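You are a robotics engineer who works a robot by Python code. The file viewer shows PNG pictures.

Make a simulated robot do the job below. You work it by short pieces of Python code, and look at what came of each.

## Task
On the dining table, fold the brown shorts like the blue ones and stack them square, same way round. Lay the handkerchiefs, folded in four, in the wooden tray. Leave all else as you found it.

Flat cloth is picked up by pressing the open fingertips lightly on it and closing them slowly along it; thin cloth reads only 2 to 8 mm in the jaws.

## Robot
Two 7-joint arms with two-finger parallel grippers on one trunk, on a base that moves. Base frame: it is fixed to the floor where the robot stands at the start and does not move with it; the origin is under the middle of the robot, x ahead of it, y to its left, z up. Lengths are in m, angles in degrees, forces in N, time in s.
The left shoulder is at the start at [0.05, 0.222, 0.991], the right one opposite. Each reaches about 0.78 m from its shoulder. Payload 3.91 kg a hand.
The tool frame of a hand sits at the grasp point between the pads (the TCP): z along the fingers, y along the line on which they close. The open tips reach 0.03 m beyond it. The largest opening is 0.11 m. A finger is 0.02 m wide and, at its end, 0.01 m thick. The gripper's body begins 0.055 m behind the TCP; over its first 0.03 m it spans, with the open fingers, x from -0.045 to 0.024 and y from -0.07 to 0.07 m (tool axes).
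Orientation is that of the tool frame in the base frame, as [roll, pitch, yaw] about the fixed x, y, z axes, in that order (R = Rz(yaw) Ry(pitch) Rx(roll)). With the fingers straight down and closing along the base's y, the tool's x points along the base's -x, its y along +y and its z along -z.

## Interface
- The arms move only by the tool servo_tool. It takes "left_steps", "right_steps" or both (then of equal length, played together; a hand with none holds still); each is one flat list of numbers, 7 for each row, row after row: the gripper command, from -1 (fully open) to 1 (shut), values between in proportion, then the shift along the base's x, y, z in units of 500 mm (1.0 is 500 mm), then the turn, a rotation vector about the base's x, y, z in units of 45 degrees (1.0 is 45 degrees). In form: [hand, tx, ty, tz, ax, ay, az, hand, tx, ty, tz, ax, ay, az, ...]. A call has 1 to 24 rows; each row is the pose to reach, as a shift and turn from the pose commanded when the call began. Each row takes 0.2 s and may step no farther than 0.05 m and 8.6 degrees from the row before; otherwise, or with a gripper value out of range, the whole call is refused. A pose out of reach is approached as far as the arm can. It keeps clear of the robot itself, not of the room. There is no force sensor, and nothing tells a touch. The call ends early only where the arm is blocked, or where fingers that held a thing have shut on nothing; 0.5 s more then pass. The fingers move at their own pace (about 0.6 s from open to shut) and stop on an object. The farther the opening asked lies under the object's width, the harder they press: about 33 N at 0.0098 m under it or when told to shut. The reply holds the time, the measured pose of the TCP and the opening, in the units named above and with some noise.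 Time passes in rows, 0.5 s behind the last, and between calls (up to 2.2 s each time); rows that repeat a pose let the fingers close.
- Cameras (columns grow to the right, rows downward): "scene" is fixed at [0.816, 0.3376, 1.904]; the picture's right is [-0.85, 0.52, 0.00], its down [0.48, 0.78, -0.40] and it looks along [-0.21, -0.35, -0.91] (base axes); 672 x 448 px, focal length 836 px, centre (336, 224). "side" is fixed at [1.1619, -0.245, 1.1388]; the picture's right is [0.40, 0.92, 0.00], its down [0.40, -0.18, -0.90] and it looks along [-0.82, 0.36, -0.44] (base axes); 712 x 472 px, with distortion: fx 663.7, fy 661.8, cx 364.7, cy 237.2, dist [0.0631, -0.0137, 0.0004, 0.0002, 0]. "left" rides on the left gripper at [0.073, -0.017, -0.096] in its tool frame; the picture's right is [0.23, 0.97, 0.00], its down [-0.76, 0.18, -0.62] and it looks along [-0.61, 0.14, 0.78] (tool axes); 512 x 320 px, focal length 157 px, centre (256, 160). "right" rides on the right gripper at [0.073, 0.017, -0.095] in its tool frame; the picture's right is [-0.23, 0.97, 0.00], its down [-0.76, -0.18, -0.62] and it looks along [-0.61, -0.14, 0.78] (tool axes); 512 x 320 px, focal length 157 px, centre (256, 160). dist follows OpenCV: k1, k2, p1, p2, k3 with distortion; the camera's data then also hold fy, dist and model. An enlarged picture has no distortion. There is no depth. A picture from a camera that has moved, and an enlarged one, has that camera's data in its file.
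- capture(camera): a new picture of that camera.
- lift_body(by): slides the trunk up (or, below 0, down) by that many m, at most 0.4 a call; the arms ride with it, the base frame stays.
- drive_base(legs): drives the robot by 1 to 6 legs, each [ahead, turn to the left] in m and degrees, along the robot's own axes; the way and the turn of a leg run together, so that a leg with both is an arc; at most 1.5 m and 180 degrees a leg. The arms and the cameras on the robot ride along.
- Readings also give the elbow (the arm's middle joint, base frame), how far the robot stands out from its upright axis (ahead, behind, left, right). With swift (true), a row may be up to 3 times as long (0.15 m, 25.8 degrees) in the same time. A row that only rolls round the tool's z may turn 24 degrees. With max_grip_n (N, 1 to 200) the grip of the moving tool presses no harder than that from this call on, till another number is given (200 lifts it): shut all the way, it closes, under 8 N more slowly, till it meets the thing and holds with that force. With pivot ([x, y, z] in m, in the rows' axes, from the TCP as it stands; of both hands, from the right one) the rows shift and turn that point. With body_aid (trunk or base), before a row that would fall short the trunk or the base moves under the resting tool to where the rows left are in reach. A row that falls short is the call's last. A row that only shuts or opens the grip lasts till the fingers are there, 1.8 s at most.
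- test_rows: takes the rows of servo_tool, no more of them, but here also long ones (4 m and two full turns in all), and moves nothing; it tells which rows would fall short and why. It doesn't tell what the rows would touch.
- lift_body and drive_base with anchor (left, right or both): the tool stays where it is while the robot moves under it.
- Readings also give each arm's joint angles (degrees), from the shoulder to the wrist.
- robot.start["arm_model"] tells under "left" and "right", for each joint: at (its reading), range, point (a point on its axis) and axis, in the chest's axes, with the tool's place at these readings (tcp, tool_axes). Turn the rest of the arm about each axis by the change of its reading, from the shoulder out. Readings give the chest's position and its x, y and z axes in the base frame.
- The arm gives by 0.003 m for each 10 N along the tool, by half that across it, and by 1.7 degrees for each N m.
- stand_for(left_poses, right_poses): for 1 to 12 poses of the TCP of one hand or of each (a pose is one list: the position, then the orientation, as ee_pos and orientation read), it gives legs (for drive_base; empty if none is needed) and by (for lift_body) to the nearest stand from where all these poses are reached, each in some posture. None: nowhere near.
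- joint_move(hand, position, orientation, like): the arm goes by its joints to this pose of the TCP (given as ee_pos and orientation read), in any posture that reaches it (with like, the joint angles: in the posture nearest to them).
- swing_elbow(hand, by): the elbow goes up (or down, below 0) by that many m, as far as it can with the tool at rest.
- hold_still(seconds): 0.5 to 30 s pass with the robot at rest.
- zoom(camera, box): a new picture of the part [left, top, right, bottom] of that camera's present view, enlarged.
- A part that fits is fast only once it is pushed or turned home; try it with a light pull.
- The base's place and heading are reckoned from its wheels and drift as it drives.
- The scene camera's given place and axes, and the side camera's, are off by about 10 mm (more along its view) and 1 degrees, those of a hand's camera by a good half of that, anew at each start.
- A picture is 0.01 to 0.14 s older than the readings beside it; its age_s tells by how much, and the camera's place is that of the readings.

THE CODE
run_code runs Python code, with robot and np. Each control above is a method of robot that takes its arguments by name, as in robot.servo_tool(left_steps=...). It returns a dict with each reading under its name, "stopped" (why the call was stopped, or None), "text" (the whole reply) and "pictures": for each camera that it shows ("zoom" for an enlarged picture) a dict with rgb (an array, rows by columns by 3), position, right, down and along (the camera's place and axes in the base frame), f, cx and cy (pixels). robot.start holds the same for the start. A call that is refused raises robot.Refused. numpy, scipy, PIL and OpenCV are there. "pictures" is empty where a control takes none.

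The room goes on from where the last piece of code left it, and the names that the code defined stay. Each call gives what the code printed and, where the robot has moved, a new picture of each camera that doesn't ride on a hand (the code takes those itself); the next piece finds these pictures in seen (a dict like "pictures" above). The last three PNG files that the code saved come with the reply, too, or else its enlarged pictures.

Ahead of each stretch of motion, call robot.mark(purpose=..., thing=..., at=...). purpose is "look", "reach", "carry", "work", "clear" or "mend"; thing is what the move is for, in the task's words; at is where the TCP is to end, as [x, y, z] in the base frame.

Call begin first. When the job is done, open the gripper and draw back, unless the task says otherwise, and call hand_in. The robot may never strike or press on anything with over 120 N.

Request:
begin()

```text
The code runs in /workdir/runs/start0.
time: 0.0
left_ee_pos: [0.4257, 0.1692, 0.9119]
left_orientation: [-179.9, 0.1, -180.0]
left_width: 0.1101
left_joint angles: [106.3, 42.8, -89.8, 103.2, 104.3, -98.1, 61.4]
left_elbow: [0.272, 0.41, 1.056]
right_ee_pos: [0.3203, -0.118, 0.9901]
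right_orientation: [-180.0, 0.1, 180.0]
right_width: 0.1101
right_joint angles: [124.1, 38.9, -88.9, 115.6, -56.2, 98.2, -100.6]
right_elbow: [0.252, -0.394, 1.128]
trunk travel left (down, up): [-0.233, 0.25]
robot x, y, heading: [-0.0006, 0.0001, 0.2]
stands out: [0.47, 0.29, 0.47, 0.45]
chest position: [0.0, -0.0, 0.9908]
chest axes: [[1.0, 0.0, 0.0], [0.0, 1.0, 0.0], [0.0, 0.0, 1.0]]
at 0 s; pictures: scene, side
```

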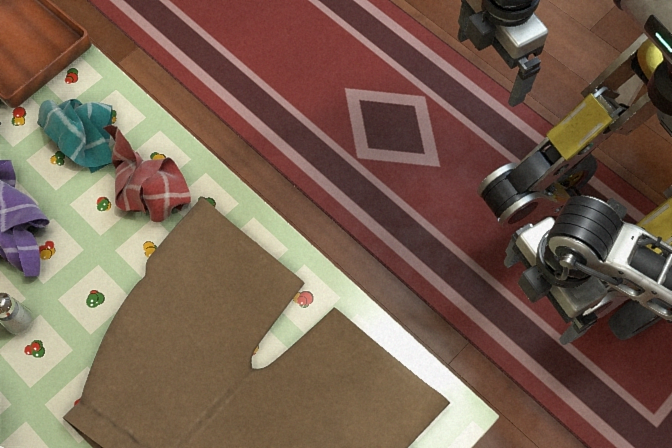

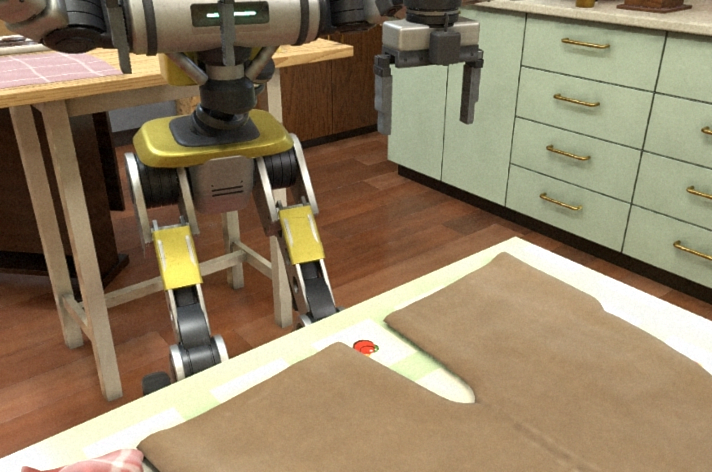

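```python
from PIL import Image
import cv2
def save(p,name,s=1):
    im=Image.fromarray(p['rgb'])
    if s!=1: im=im.resize((int(im.width*s),int(im.height*s)),Image.LANCZOS)
    im.save(name)
print(robot.start.keys())
print(robot.start['arm_model'])
for c in ['left','right']:
    r=robot.capture(camera=c)
    p=r['pictures'][c]
    save(p,c+'.png',2)
    print({k:v for k,v in p.items() if k!='rgb'})
for c in ['scene','side']:
    print({k:v for k,v in robot.start['pictures'][c].items() if k!='rgb'})
print(r['text'])
```

```text
dict_keys(['stopped', 'text', 'time', 'left_ee_pos', 'left_orientation', 'left_width', 'left_joint angles', 'left_elbow', 'right_ee_pos', 'right_orientation', 'right_width', 'right_joint angles', 'right_elbow', 'trunk travel left (down, up)', 'robot x, y, heading', 'stands out', 'chest position', 'chest axes', 'pictures', 'arm_model'])
{'left': {'at': [106.33, 42.82, -89.81, 103.19, 104.32, -98.09, 61.36], 'range': [[-66.0, 170.0], [-23.0, 147.0], [-147.0, 147.0], [2.0, 144.0], [-164.0, 164.0], [-115.0, 115.0], [-172.0, 172.0]], 'point': [[0.05, 0.1578, 0.0], [0.05, 0.2222, 0.0], [0.1128, 0.2829, 0.0184], [0.2725, 0.4099, 0.0653], [0.3328, 0.3396, 0.0833], [0.4256, 0.1694, 0.1111], [0.4256, 0.1694, 0.0561]], 'axis': [[0.0, -1.0, 0.0], [-0.2812, 0.0, 0.9597], [-0.7039, -0.6797, -0.2062], [0.2833, -0.0024, -0.959], [-0.4737, 0.8692, -0.1421], [-0.8781, -0.4786, -0.0003], [-0.0009, 0.0011, 1.0]], 'slides': [False, False, False, False, False, False, False], 'tcp': [0.4258, 0.1692, -0.0789], 'tool_axes': [[-1.0, 0.0008, -0.0009], [0.0008, 1.0, -0.0011], [0.0009, -0.0011, -1.0]]}, 'right': {'at': [124.09, 38.93, -88.93, 115.63, -56.16, 98.17, -100.58], 'range': [[-66.0, 170.0], [-23.0, 147.0], [-147.0, 147.0], [2.0, 144.0], [-164.0, 164.0], [-115.0, 115.0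], [-172.0, 172.0]], 'point': [[0.05, -0.1578, 0.0], [0.05, -0.2222, 0.0], [0.1075, -0.2783, 0.0389], [0.2519, -0.3937, 0.1371], [0.2846, -0.3086, 0.1613], [0.3201, -0.1181, 0.1893], [0.3202, -0.118, 0.1343]], 'axis': [[0.0, -1.0, 0.0], [0.5604, 0.0, -0.8282], [0.6442, -0.6284, 0.436], [-0.5701, -0.0145, 0.8215], [0.181, 0.973, 0.1428], [-0.9831, 0.1831, -0.0011], [0.0012, 0.0005, -1.0]], 'slides': [False, False, False, False, False, False, False], 'tcp': [0.3203, -0.118, -0.0007], 'tool_axes': [[-1.0, -0.0006, -0.0012], [-0.0006, 1.0, 0.0005], [0.0012, 0.0005, -1.0]]}}
{'position': array([0.3531, 0.1523, 1.0083]), 'right': array([-2.265e-01,  9.740e-01,  2.000e-04]), 'down': array([0.7605, 0.1767, 0.6248]), 'along': array([ 0.6085,  0.1417, -0.7808]), 'f': 156.8, 'cx': 256.0, 'cy': 160.0, 'age_s': 0.091}
{'position': array([ 0.2469, -0.1009,  1.0859]), 'right': array([0.2264, 0.974 , 0.0025]), 'down': array([ 0.7604, -0.1785,  0.6244]), 'along': array([ 0.6086, -0.1394, -0.7812]), 'f': 156.8, 'cx': 256.0, 'cy': 160.0, 'age_s': 0.078}
{'position': array([0.816 , 0.3376, 1.904 ]), 'right': array([-0.8541,  0.5202,  0.    ]), 'down': array([ 0.4758,  0.7812, -0.4041]), 'along': array([-0.2102, -0.3451, -0.9147]), 'f': 836.0, 'cx': 336.0, 'cy': 224.0, 'age_s': 0.081}
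{'position': array([ 1.1619, -0.245 ,  1.1388]), 'right': array([0.4003, 0.9164, 0.    ]), 'down': array([ 0.4029, -0.176 , -0.8982]), 'along': array([-0.8231,  0.3595, -0.4396]), 'f': 663.7, 'cx': 364.7, 'cy': 237.2, 'fy': 661.8, 'dist': array([ 0.0631, -0.0137,  0.0004,  0.0002,  0.    ]), 'model': 'radial', 'age_s': 0.083}
taken
at 0 s; pictures: left.png, right.png
```

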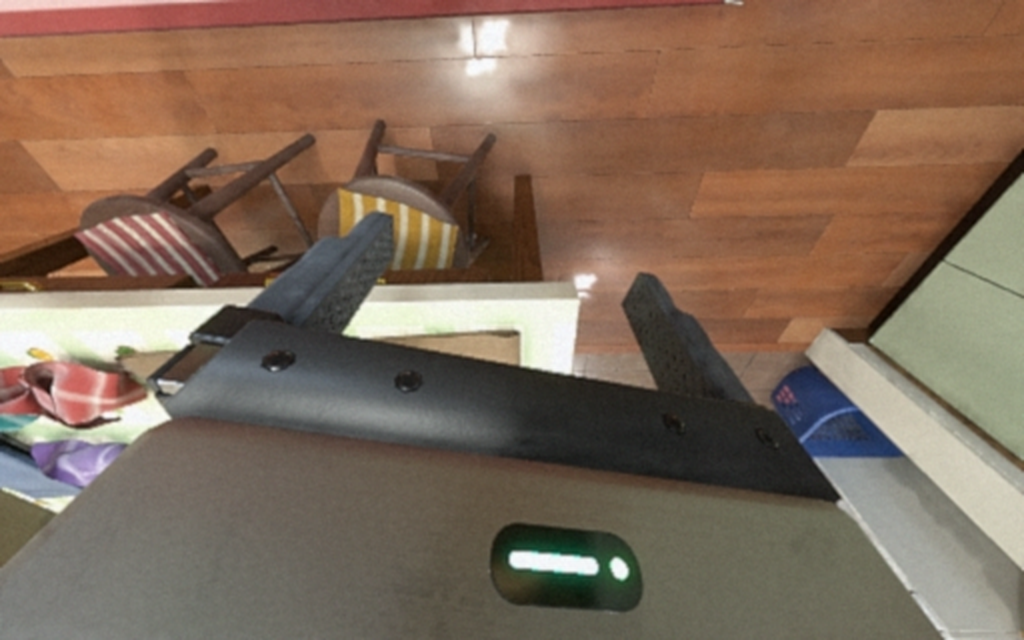

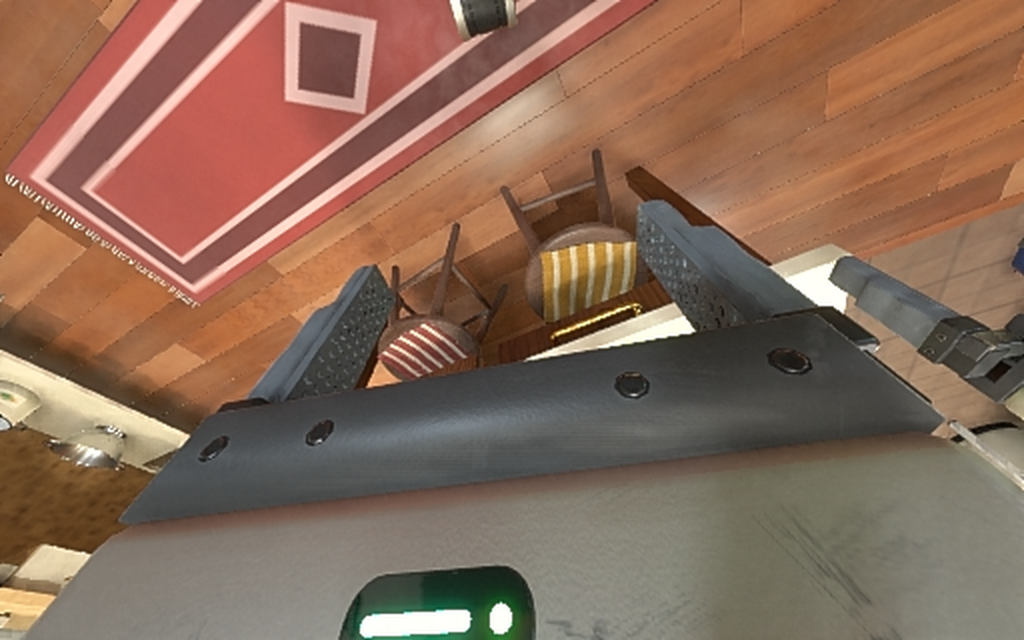

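```python
def ray(p,u,v):
    if 'dist' in p:
        K=np.array([[p['f'],0,p['cx']],[0,p['fy'],p['cy']],[0,0,1.]])
        x,y=cv2.undistortPoints(np.array([[[u,v]]],float),K,np.array(p['dist']))[0,0]
    else:
        x=(u-p['cx'])/p['f']; y=(v-p['cy'])/p.get('fy',p['f'])
    d=np.array(p['along'])+x*np.array(p['right'])+y*np.array(p['down'])
    return np.array(p['position']),d/np.linalg.norm(d)
def onz(p,u,v,z):
    o,d=ray(p,u,v); return o+d*(z-o[2])/d[2]
def proj(p,X):
    X=np.atleast_2d(X)-p['position']
    z=X@p['along']; x=X@p['right']/z; y=X@p['down']/z
    if 'dist' in p:
        k1,k2,p1,p2,k3=p['dist']; r2=x*x+y*y; s=1+k1*r2+k2*r2*r2+k3*r2**3
        x,y=x*s+2*p1*x*y+p2*(r2+2*x*x), y*s+p1*(r2+2*y*y)+2*p2*x*y
    return np.stack([p['cx']+p['f']*x,p['cy']+p.get('fy',p['f'])*y,z],-1)
def tri(*obs):
    A=np.zeros((3,3));b=np.zeros(3);rs=[]
    for p,u,v in obs:
        o,d=ray(p,u,v);M=np.eye(3)-np.outer(d,d);A+=M;b+=M@o;rs.append((o,M))
    X=np.linalg.solve(A,b)
    return X,[float(np.linalg.norm(M@(X-o))) for o,M in rs]
np.set_printoptions(precision=4,suppress=True)
S0=robot.start['pictures']['scene'];D0=robot.start['pictures']['side']
L0=robot.capture(camera='left')['pictures']['left'];R0=robot.capture(camera='right')['pictures']['right']
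for n,a,b in [('corner',(499,416),(517,237)),('leg L out',(449,401),(503,252)),('leg L in',(334,308),(385,320)),('leg R in',(304,283),(339,342)),('crotch',(255,368),(474,403)),('legR out',(202,197),(140,443)),('apple',(305,299),(365,347))]:
    print(n,tri((S0,*a),(D0,*b)))
print(tri((S0,499,416),(D0,517,237),(L0,289,146)))
save(S0,'s.png',2);save(D0,'d.png',2)
```

```text
corner (array([0.5085, 0.2636, 0.7463]), [0.00026353002194886866, 0.0002635300219489318])
leg L out (array([0.5562, 0.2103, 0.7564]), [0.0024125201961913323, 0.0024125201961912837])
leg L in (array([0.6222, 0.0138, 0.7476]), [0.0005305668168762559, 0.0005305668168762772])
leg R in (array([ 0.6386, -0.044 ,  0.7453]), [0.0010021165692852448, 0.0010021165692853278])
crotch (array([0.7648, 0.0321, 0.7414]), [0.003630477834955327, 0.0036304778349551784])
legR out (array([ 0.7021, -0.2458,  0.7442]), [0.0002531378805052292, 0.0002531378805052856])
apple (array([ 0.6502, -0.0218,  0.7412]), [0.0005784318635096081, 0.0005784318635095757])
(array([0.5088, 0.2611, 0.7453]), [0.0026008838020337892, 0.002289383012611579, 0.004455964554064935])
at 0 s; pictures: s.png, d.png
```

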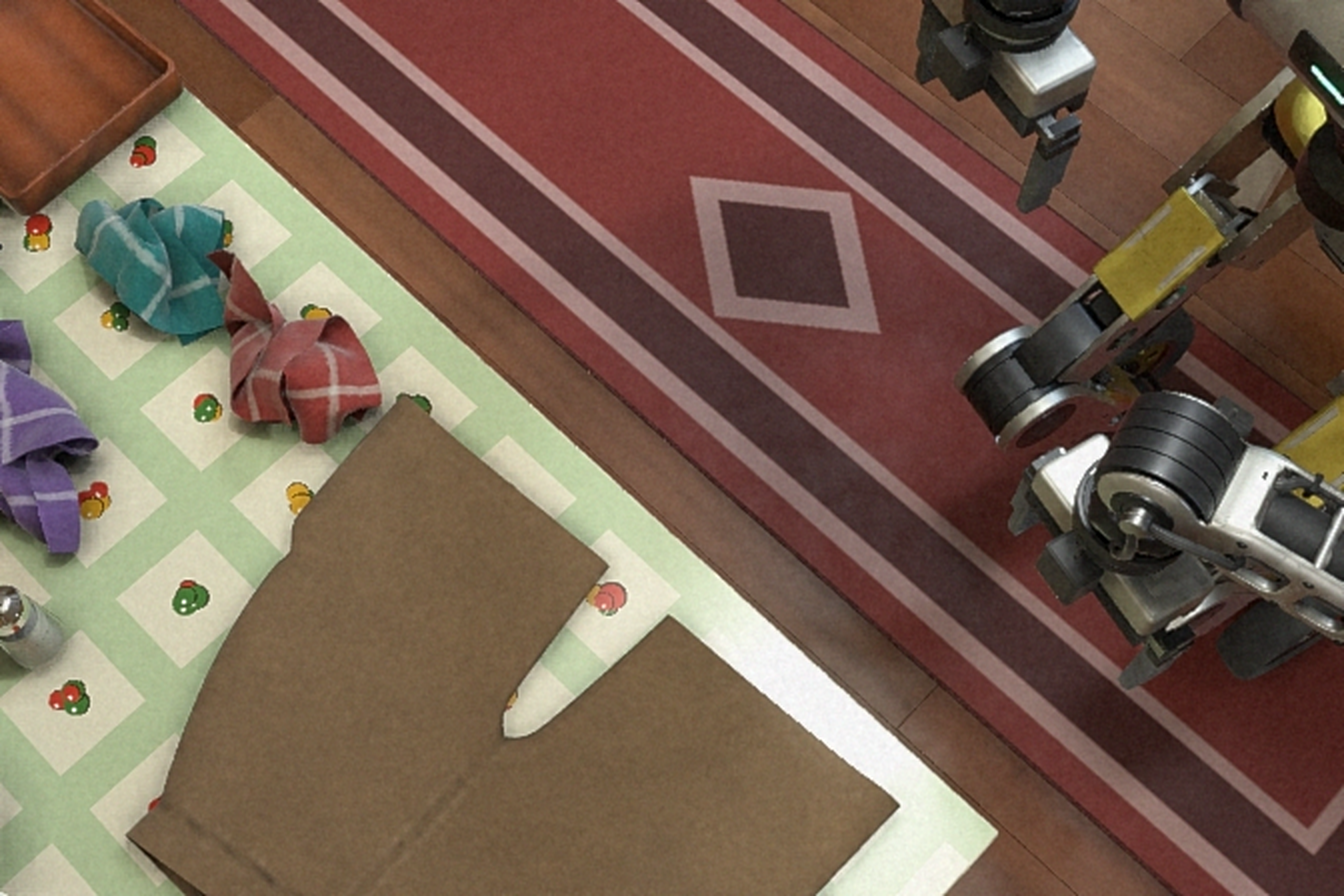

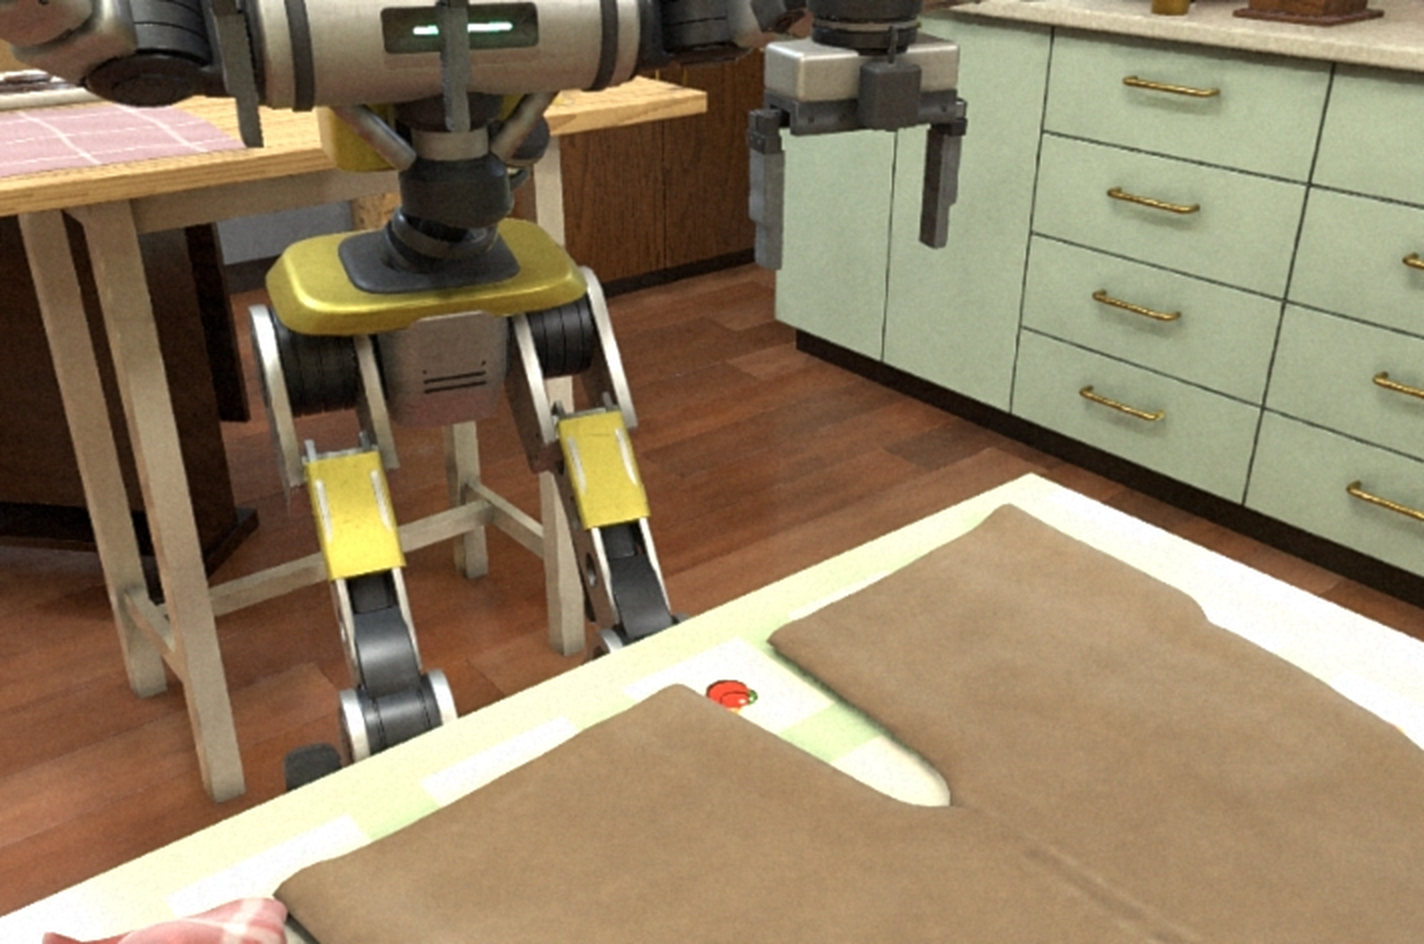

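```python
from PIL import ImageDraw
ZT=0.742
def ortho(p,xr,yr,z=None,res=0.001,grid=0.1,name=None,pts=None):
    z=ZT if z is None else z
    xs=np.arange(xr[1],xr[0],-res); ys=np.arange(yr[1],yr[0],-res)
    X,Y=np.meshgrid(xs,ys,indexing='ij')
    P=np.stack([X.ravel(),Y.ravel(),np.full(X.size,z)],-1)
    uv=proj(p,P)
    bad=uv[:,2]<0.02
    uv[bad,:2]=-100
    im=cv2.remap(p['rgb'],uv[:,0].reshape(X.shape).astype(np.float32),uv[:,1].reshape(X.shape).astype(np.float32),cv2.INTER_CUBIC)
    I=Image.fromarray(im);d=ImageDraw.Draw(I,'RGBA')
    if grid:
        for x in np.arange(np.ceil(xr[0]/grid)*grid,xr[1],grid):
            r=(xr[1]-x)/res; d.line([(0,r),(I.width,r)],fill=(255,255,0,70)); d.text((2,r+1),f'x{x:.2f}',fill=(255,0,255,255))
        for y in np.arange(np.ceil(yr[0]/grid)*grid,yr[1],grid):
            c=(yr[1]-y)/res; d.line([(c,0),(c,I.height)],fill=(255,255,0,70)); d.text((c+2,2),f'y{y:.2f}',fill=(255,0,255,255))
    if pts is not None:
        for q in pts:
            r=(xr[1]-q[0])/res;c=(yr[1]-q[1])/res; d.ellipse([c-3,r-3,c+3,r+3],outline=(255,0,0,255))
    if name: I.save(name)
    return I
ortho(S0,(0.4,1.3),(-1.0,0.4),name='o1.png');
ortho(L0,(0.4,1.8),(-1.2,0.4),res=0.0015,name='o2.png');
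z=robot.zoom(camera='left',box=[0,140,160,280]);save(z['pictures']['zoom'],'z.png')
print(z['pictures']['zoom']['rgb'].shape)
```

```text
(320, 512, 3)
at 0 s; pictures: o1.png, o2.png, z.png
```

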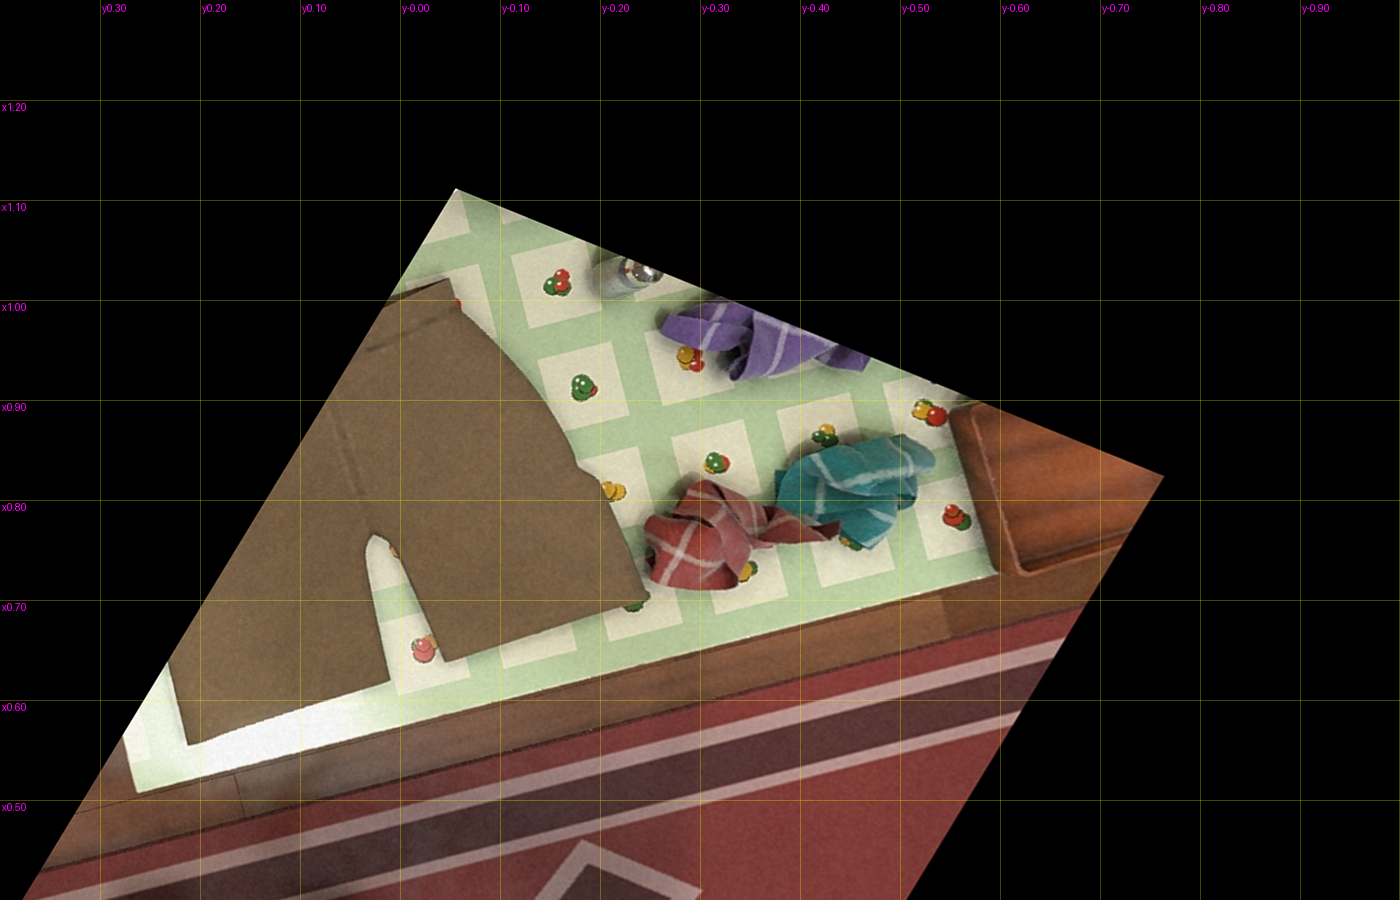

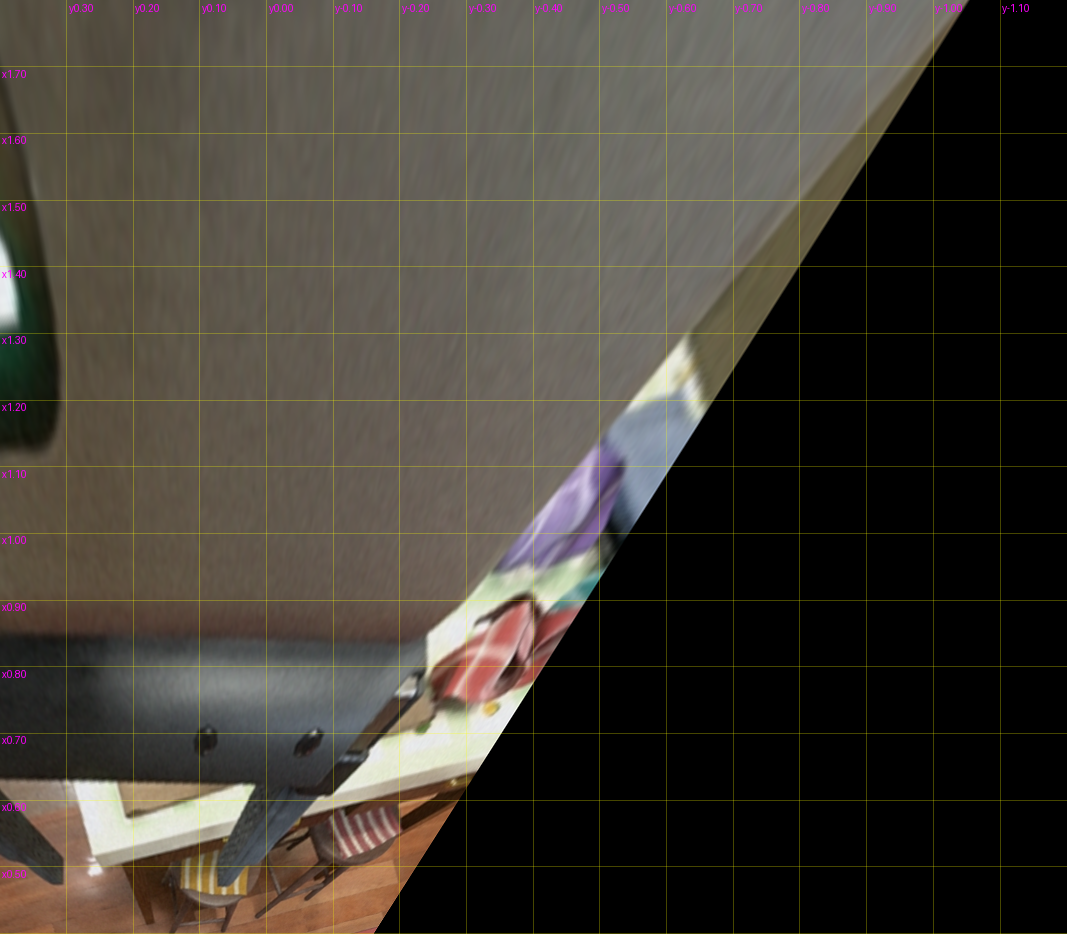

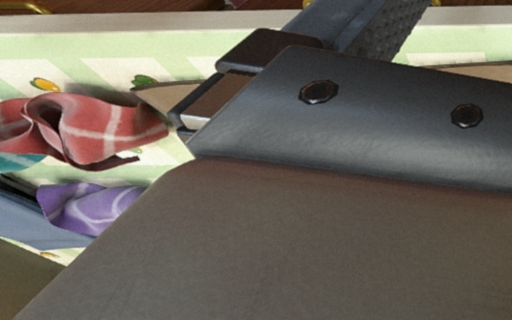

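```python
C0=np.array([0.509,0.263]);TH=np.radians(14.1)
U=np.array([np.cos(TH),np.sin(TH)]);V=np.array([-np.sin(TH),np.cos(TH)])
def T(p): 
    p=np.array(p,float); d=p[:2]-C0; return np.array([d@U,d@V]+list(p[2:]))
def B(u,v,z=None):
    q=C0+u*U+v*V; return q if z is None else np.array([q[0],q[1],z])
for e in [(499,416),(420,345),(300,238),(200,146),(93,45)]: print(T(onz(S0,*e,ZT)))
print('feet')
for p,e in [(L0,(190,61)),(L0,(246,68)),(L0,(155,69)),(L0,(106,75)),(L0,(261,88)),(R0,(251,94)),(R0,(298,76)),(R0,(228,112)),(R0,(197,133)),(R0,(316,85))]:
    print(e,T(onz(p,*e,0)))
print('seat',[T(onz(L0,*e,0.45)) for e in [(192,88),(75,99),(62,98)]],[T(onz(R0,*e,0.45)) for e in [(287,113),(212,158)]])
print('robot',T([0,0]))
for n,a,b in [('kneeL',None,None)]: pass
print('kneeR',tri((S0,505,194),(D0,197,357)))
print('table behind',[onz(D0,*e,0) for e in [(112,398),(283,326),(236,288),(72,348)]])
print('cabinet',[T(onz(D0,*e,0)) for e in [(400,175),(560,250),(711,314)]])
ortho(L0,(-0.2,1.2),(-1.2,1.0),z=0,res=0.002,name='o2.png');
ortho(R0,(-0.2,1.2),(-1.6,1.0),z=0,res=0.002,name='o3.png');
```

```text
[-0.0013  0.0008  0.742 ]
[ 0.0006 -0.1445  0.742 ]
[ 0.0047 -0.3851  0.742 ]
[ 0.0051 -0.611   0.742 ]
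[ 0.0023 -0.8836  0.742 ]
feet
(190, 61) [-0.0715 -0.4322  0.    ]
(246, 68) [-0.0327 -0.1278  0.    ]
(155, 69) [-0.0368 -0.6397  0.    ]
(106, 75) [-0.0119 -0.9337  0.    ]
(261, 88) [ 0.0738 -0.0435  0.    ]
(251, 94) [-0.0832 -0.4565  0.    ]
(298, 76) [-0.044  -0.1461  0.    ]
(228, 112) [-0.0501 -0.6604  0.    ]
(197, 133) [-0.0195 -0.9683  0.    ]
(316, 85) [ 0.0589 -0.0593  0.    ]
seat [array([-0.0427, -0.2851,  0.45  ]), array([-0.0143, -0.7015,  0.45  ]), array([-0.0184, -0.744 ,  0.45  ])] [array([-0.0547, -0.2892,  0.45  ]), array([-0.0053, -0.7146,  0.45  ])]
robot [-0.5577 -0.1311]
kneeR (array([ 0.1466, -0.1179,  0.4131]), [0.012323851403390707, 0.012323851403390668])
table behind [array([-0.3625, -0.2929,  0.    ]), array([-0.5027,  0.2093,  0.    ]), array([-0.7864,  0.1331,  0.    ]), array([-0.641 , -0.3778,  0.    ])]
cabinet [array([-1.7695,  1.3246,  0.    ]), array([-0.7994,  1.2816,  0.    ]), array([-0.2411,  1.2908,  0.    ])]
at 0 s; pictures: o2.png, o3.png
```

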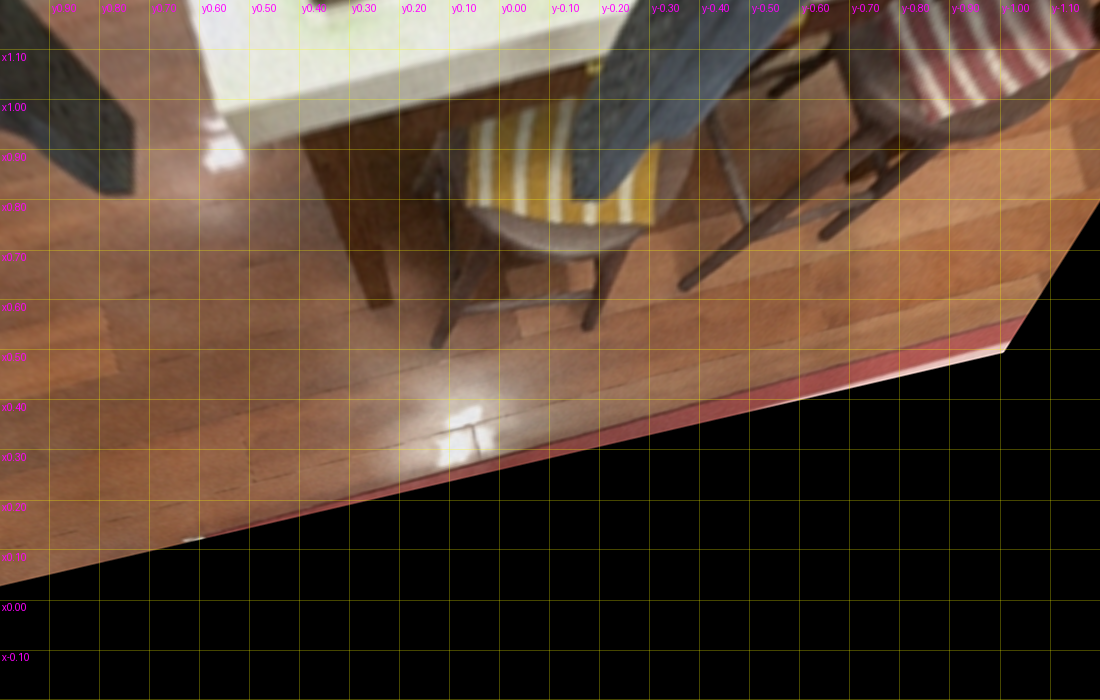

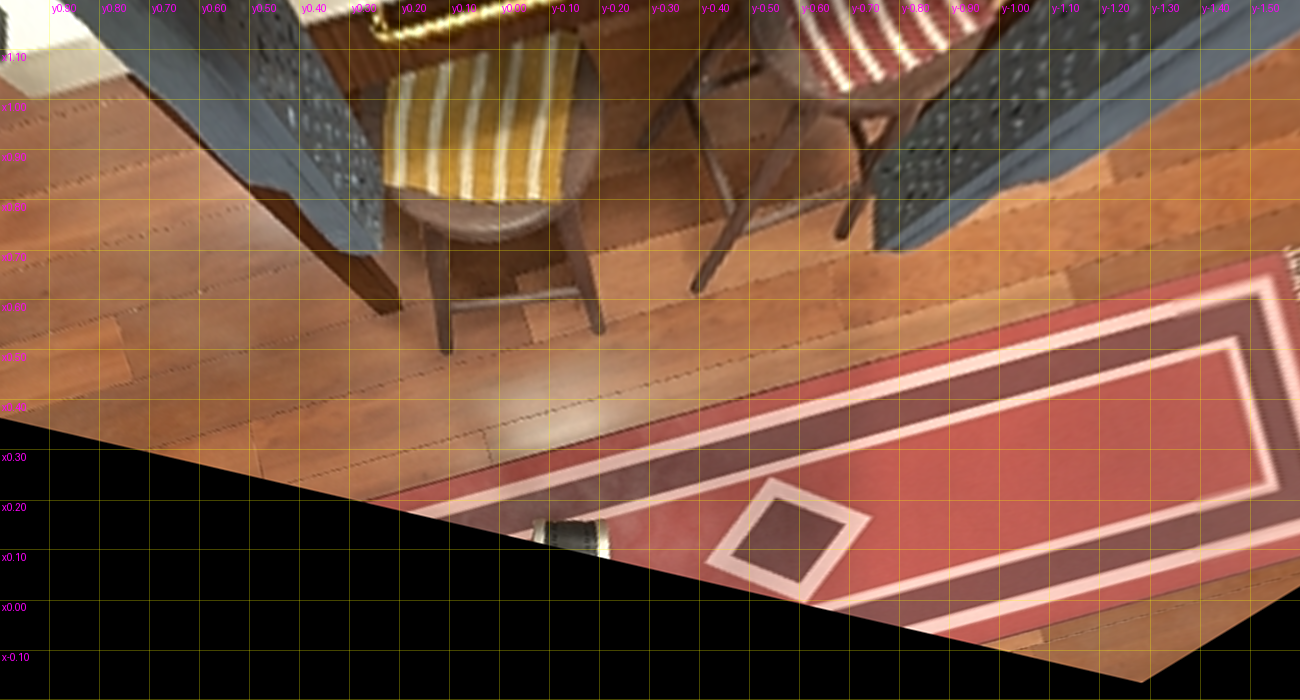

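```python
from scipy.spatial.transform import Rotation as Rot, Slerp
def Rrpy(o): return Rot.from_euler('xyz',o,degrees=True)
RD=Rrpy([180,0,180])
last=dict(robot.start)
cmd={h:[np.array(last[h+'_ee_pos'],float),Rrpy(last[h+'_orientation']),-1.0] for h in ('left','right')}
def sync(r,hands=('left','right')):
    global last
    last=r
    for h in hands:
        cmd[h][0]=np.array(r[h+'_ee_pos'],float);cmd[h][1]=Rrpy(r[h+'_orientation'])
def ori(yaw=0,tilt=0,az=None,roll=0):
    # fingers down, yawed by yaw (base deg); then the fingertips are swung by tilt toward azimuth az
    az=yaw if az is None else az
    R=Rot.from_euler('z',yaw,degrees=True)*RD
    ax=np.array([np.sin(np.radians(az)),-np.cos(np.radians(az)),0])
    return Rot.from_rotvec(ax*np.radians(tilt))*R
def gw(w): return float(np.clip(1-2*w/0.11,-1,1))
def seg(a,b,n):
    sl=Slerp([0,1],Rot.concatenate([a[1],b[1]]))
    return [[a[0]+(b[0]-a[0])*t,sl(t),a[2]+(b[2]-a[2])*t] for t in np.arange(1,n+1)/n]
def nsteps(a,b,dp=0.045,da=8):
    return int(max(1,np.ceil(np.linalg.norm(b[0]-a[0])/dp),np.ceil(np.degrees((b[1]*a[1].inv()).magnitude())/da)))
def path(h,wps,dp=0.045,da=8,start=None):
    a=start or cmd[h];out=[]
    for w in wps:
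        b=[np.array(w[0],float) if w[0] is not None else a[0],w[1] if w[1] is not None else a[1],w[2] if w[2] is not None else a[2]]
        n=w[3] if len(w)>3 else nsteps(a,b,dp,da)
        out+=seg(a,b,n);a=b
    return out
def rows(h,P,base=None):
    b=base or cmd[h];o=[]
    for p,R,g in P:
        o+=[float(np.clip(g,-1,1))]+list((p-b[0])/0.5)+list(np.degrees((R*b[1].inv()).as_rotvec())/45)
    return [float(x) for x in o]
def show(r):
    print('t',r['time'],'stop',r['stopped'],'| L',T(r['left_ee_pos']),r['left_width'],'| R',T(r['right_ee_pos']),r['right_width'],'| chest z',r['chest position'][2])
def play(L=None,R=None,**kw):
    global last
    n=max(len(L or []),len(R or []))
    if L: L=L+[L[-1]]*(n-len(L))
    if R: R=R+[R[-1]]*(n-len(R))
    k=int(np.ceil(n/24)); m=int(np.ceil(n/k))
    for i in range(0,n,m):
        a={}
        if L:a['left_steps']=rows('left',L[i:i+m])
        if R:a['right_steps']=rows('right',R[i:i+m])
        r=robot.servo_tool(**a,**kw);last=r
        if L:cmd['left']=list(L[i:i+m][-1])
        if R:cmd['right']=list(R[i:i+m][-1])
        if r['stopped']:
            print(r['text']);sync(r,[h for h,x in (('left',L),('right',R)) if x]);break
    show(r);return r
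def test(L=None,R=None):
    a={}
    n=max(len(L or []),len(R or []))
    if L: L=L+[L[-1]]*(n-len(L))
    if R: R=R+[R[-1]]*(n-len(R))
    idx=np.unique(np.linspace(0,n-1,min(n,24)).round().astype(int))
    if L:a['left_steps']=rows('left',[L[i] for i in idx])
    if R:a['right_steps']=rows('right',[R[i] for i in idx])
    r=robot.test_rows(**a);print(r['text']);return r
P=path('right',[([0.46,-0.30,1.22],ori(-20,22),-1)])
test(R=P);print(len(P))
```

```text
every row is in reach
8
at 0 s; pictures: scene, side
```

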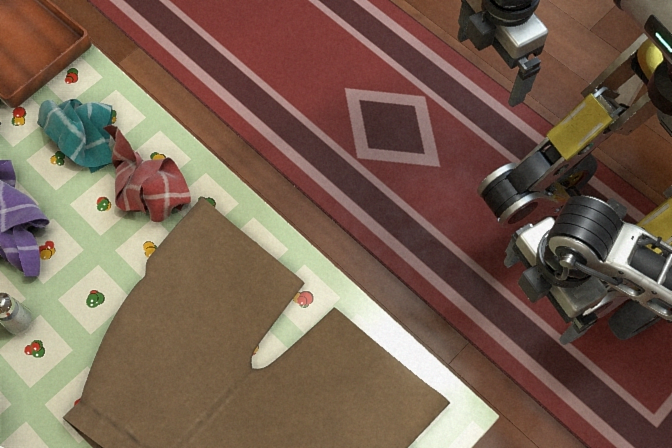

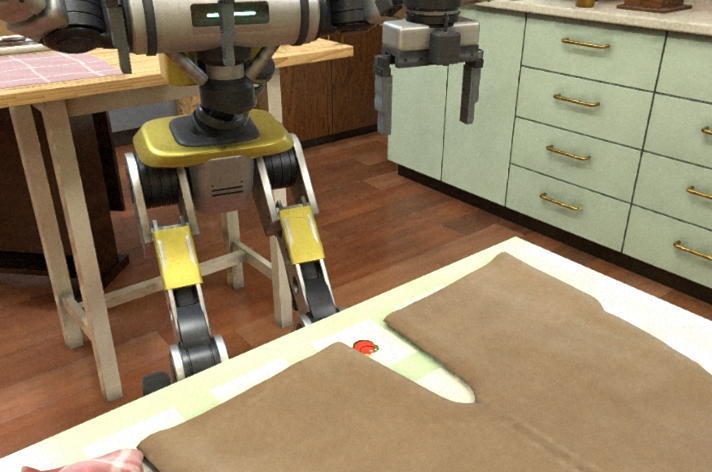

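```python
P=path('right',[([0.54,-0.30,1.20],ori(-15,28),-1)])
test(R=P)
robot.mark(purpose='look',thing='blue shorts',at=[0.54,-0.30,1.20])
r=play(R=P)
def cap(c): return robot.capture(camera=c)['pictures'][c]
def zoom(c,box): return robot.zoom(camera=c,box=[float(b) for b in box])['pictures']['zoom']
R1=cap('right')
Image.fromarray(R1['rgb'][::-1,::-1]).resize((1536,960),Image.LANCZOS).save('r.png')
```

```text
every row is in reach
t 2.1 stop None | L [-0.1036 -0.0706  0.9119] 0.1101 | R [-0.1073 -0.5543  1.2002] 0.1101 | chest z 0.9907
at 2 s; pictures: scene, side, r.png
```

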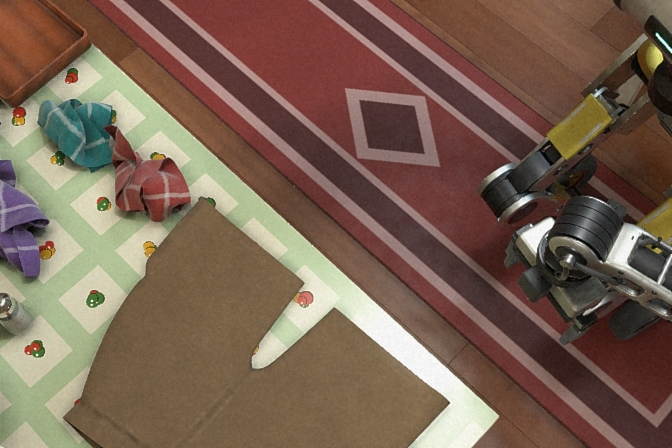

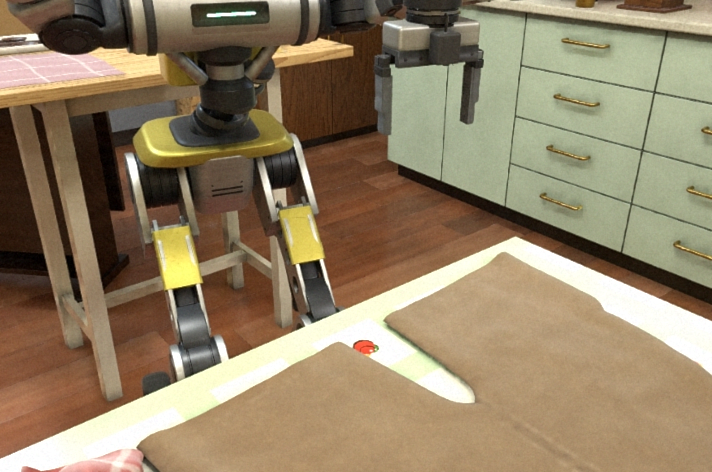

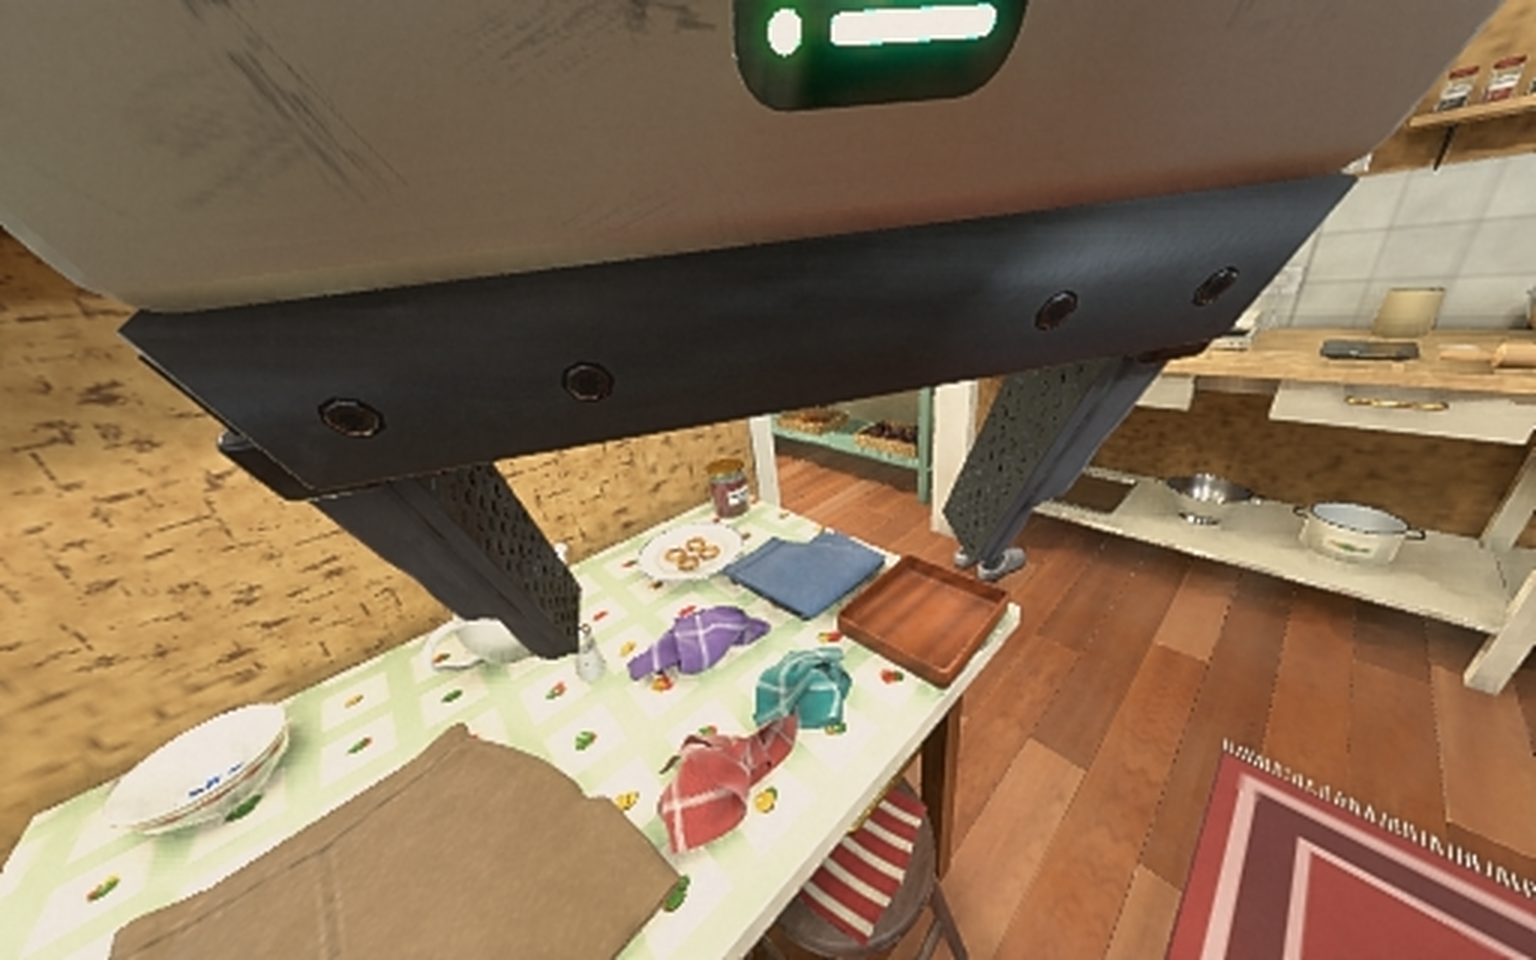

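```python
def orthoT(ps,ur,vr,z=None,res=0.001,grid=0.1,name=None,pts=None,lines=None):
    z=ZT if z is None else z
    if isinstance(ps,dict): ps=[ps]
    us=np.arange(ur[1],ur[0],-res); vs=np.arange(vr[1],vr[0],-res)
    X,Y=np.meshgrid(us,vs,indexing='ij')
    XY=C0+X.reshape(-1,1)*U+Y.reshape(-1,1)*V
    P=np.c_[XY,np.full(X.size,z)]
    out=np.zeros(X.shape+(3,),np.uint8)
    for p in ps:
        uv=proj(p,P);uv[uv[:,2]<0.02,:2]=-100
        a=uv[:,0].reshape(X.shape).astype(np.float32);b=uv[:,1].reshape(X.shape).astype(np.float32)
        im=cv2.remap(p['rgb'],a-0.5,b-0.5,cv2.INTER_CUBIC,borderMode=cv2.BORDER_REPLICATE)
        h,w=p['rgb'].shape[:2];m=(a>=0)&(a<w)&(b>=0)&(b<h)
        out[m]=im[m]
    I=Image.fromarray(out);d=ImageDraw.Draw(I,'RGBA')
    if grid:
        for x in np.arange(np.ceil(ur[0]/grid)*grid,ur[1],grid):
            r=(ur[1]-x)/res; d.line([(0,r),(I.width,r)],fill=(0,0,255,50)); d.text((2,r+1),f'u{x:.2f}',fill=(255,0,255,255))
        for y in np.arange(np.ceil(vr[0]/grid)*grid,vr[1],grid):
            c=(vr[1]-y)/res; d.line([(c,0),(c,I.height)],fill=(0,0,255,50)); d.text((c+2,2),f'v{y:.2f}',fill=(255,0,255,255))
    for q in (pts if pts is not None else []):
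        r=(ur[1]-q[0])/res;c=(vr[1]-q[1])/res; d.ellipse([c-3,r-3,c+3,r+3],outline=(255,0,0,255))
    for l in (lines or []):
        d.line([((vr[1]-q[1])/res,(ur[1]-q[0])/res) for q in l],fill=(255,0,0,255))
    if name: I.save(name)
    return I
def flip(p,name,s=2): Image.fromarray(p['rgb'][::-1,::-1]).resize((int(p['rgb'].shape[1]*s),int(p['rgb'].shape[0]*s)),Image.LANCZOS).save(name)
Zs=[zoom('right',[x,y,x+128,y+80]) for x in (140,260,380) for y in (0,75,150)]
Zb=zoom('right',[202,102,282,152]);flip(Zb,'zb.png',2.5)
orthoT([R1]+Zs+[Zb],(-0.1,0.9),(-1.3,0.1),name='o1.png')
orthoT(Zb,(0.15,0.6),(-1.3,-0.8),z=0.76,res=0.0005,grid=0.05,name='o2.png');
```

```text
at 2 s; pictures: zb.png, o1.png, o2.png
```

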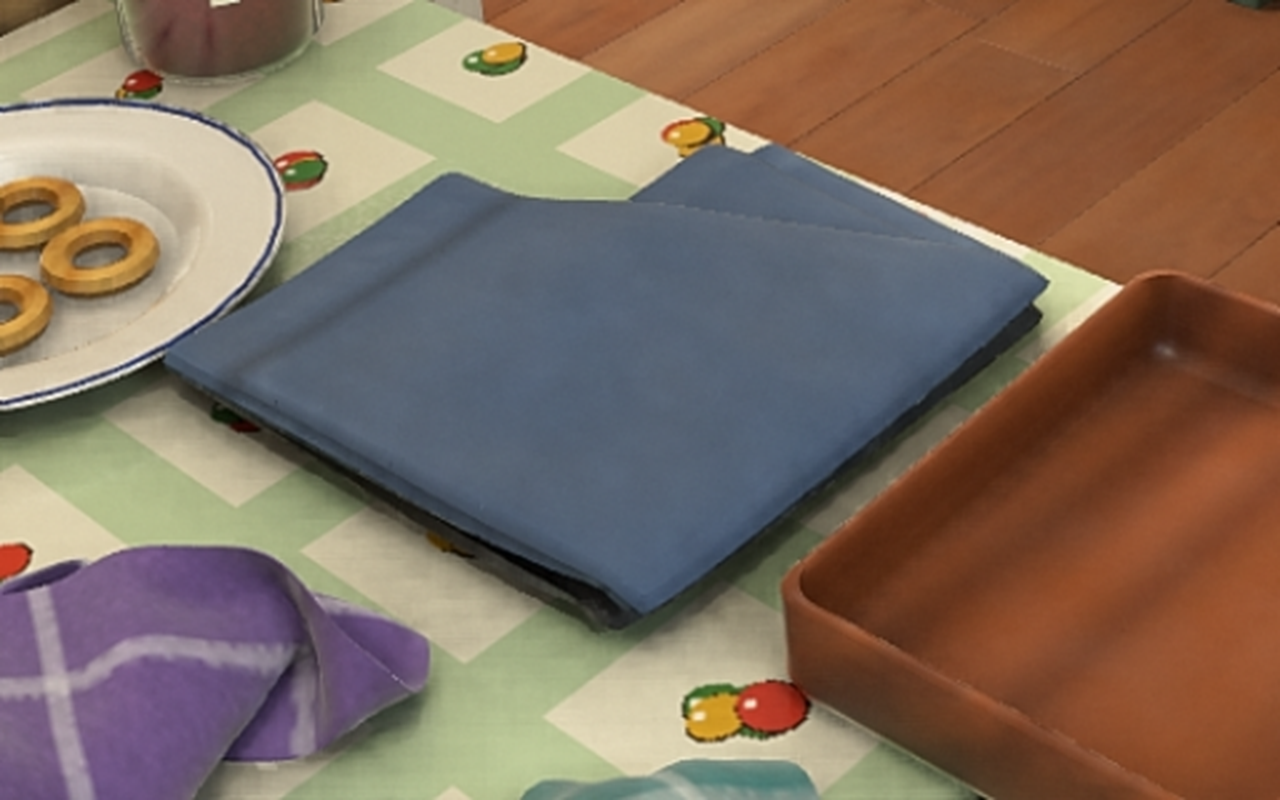

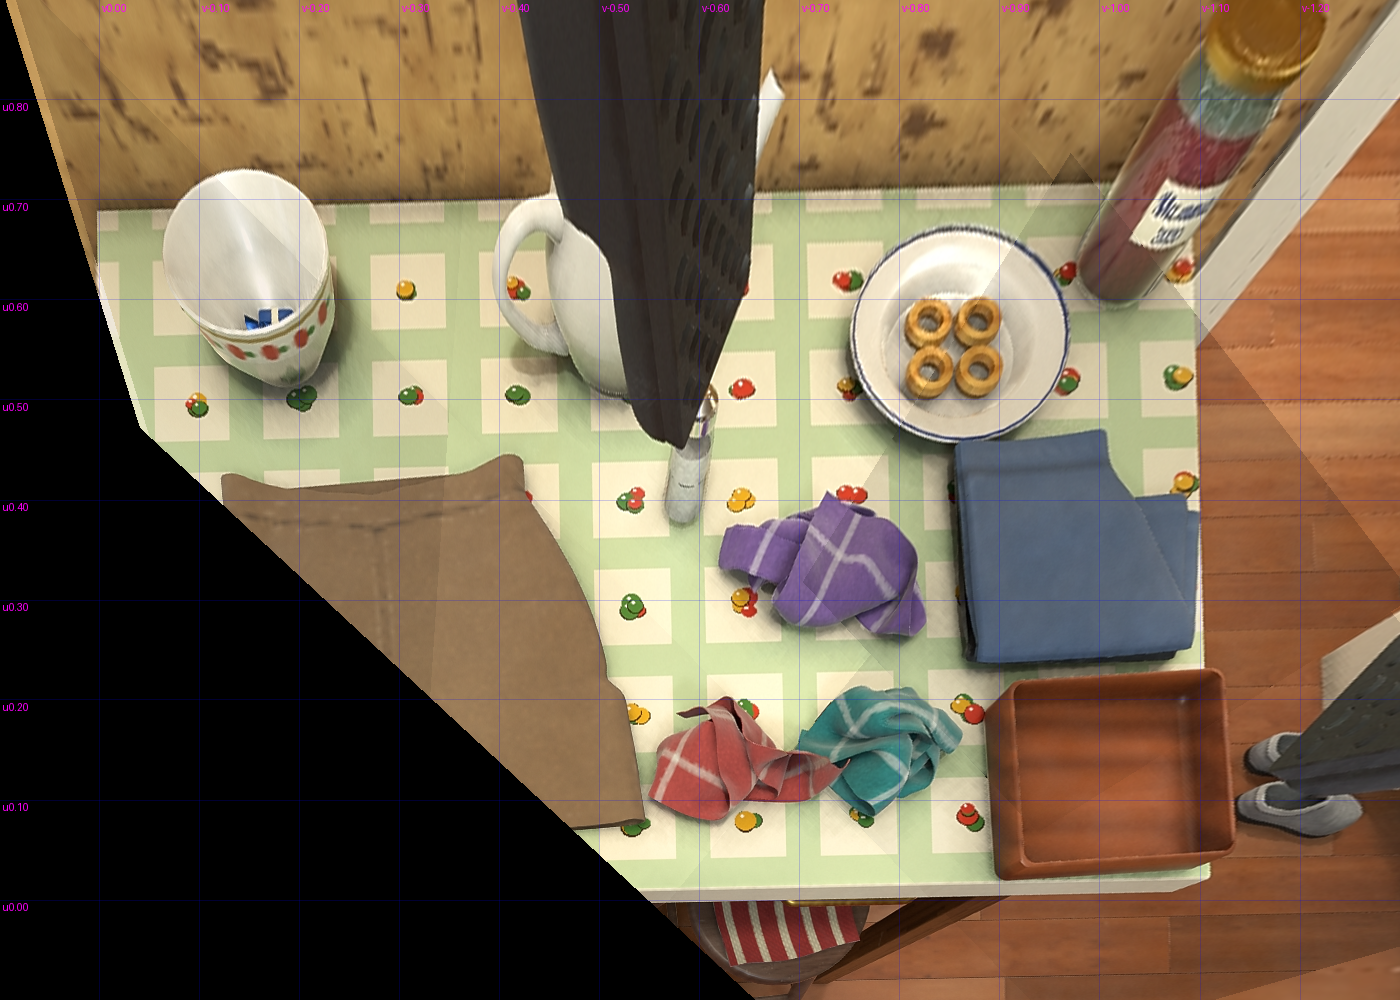

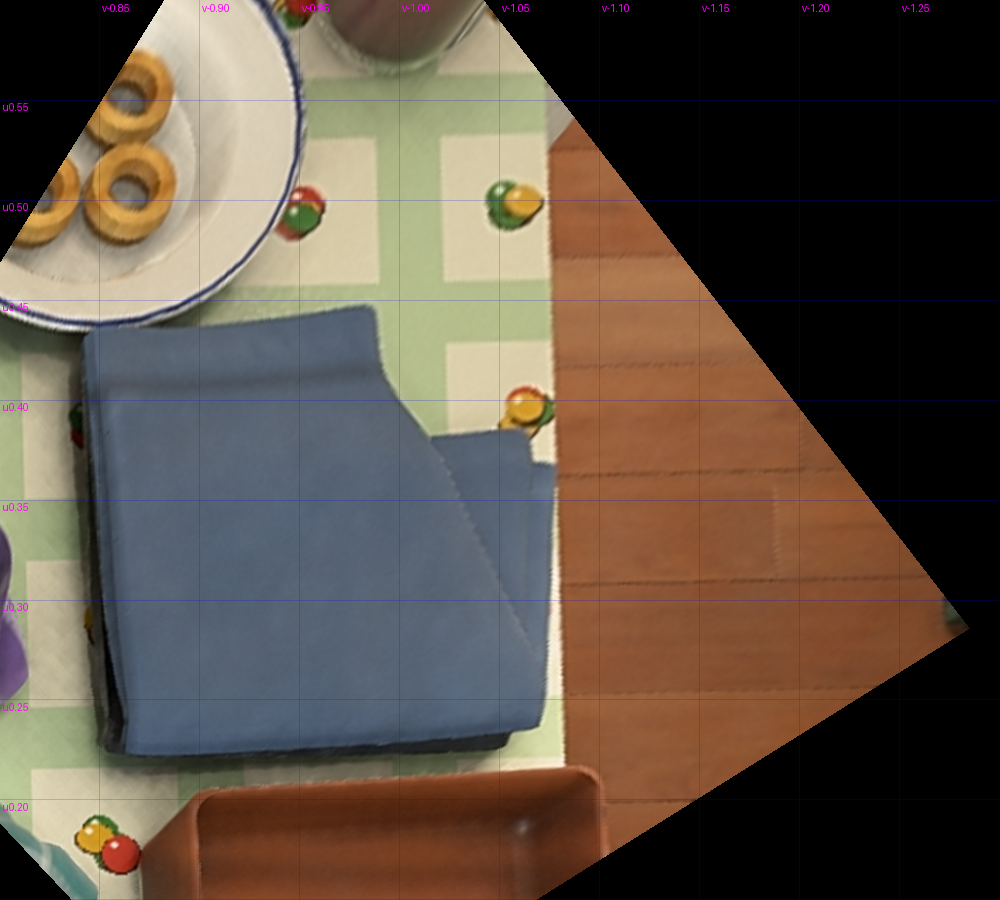

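```python
import time
a=zoom('side',[320,230,560,390]);b=zoom('side',[110,320,350,472]);
c=zoom('right',[330,20,480,114])
save(a,'a.png',1.6);save(b,'b.png',1.6);flip(c,'c.png',2.5)
```

```text
at 2 s; pictures: a.png, b.png, c.png
```

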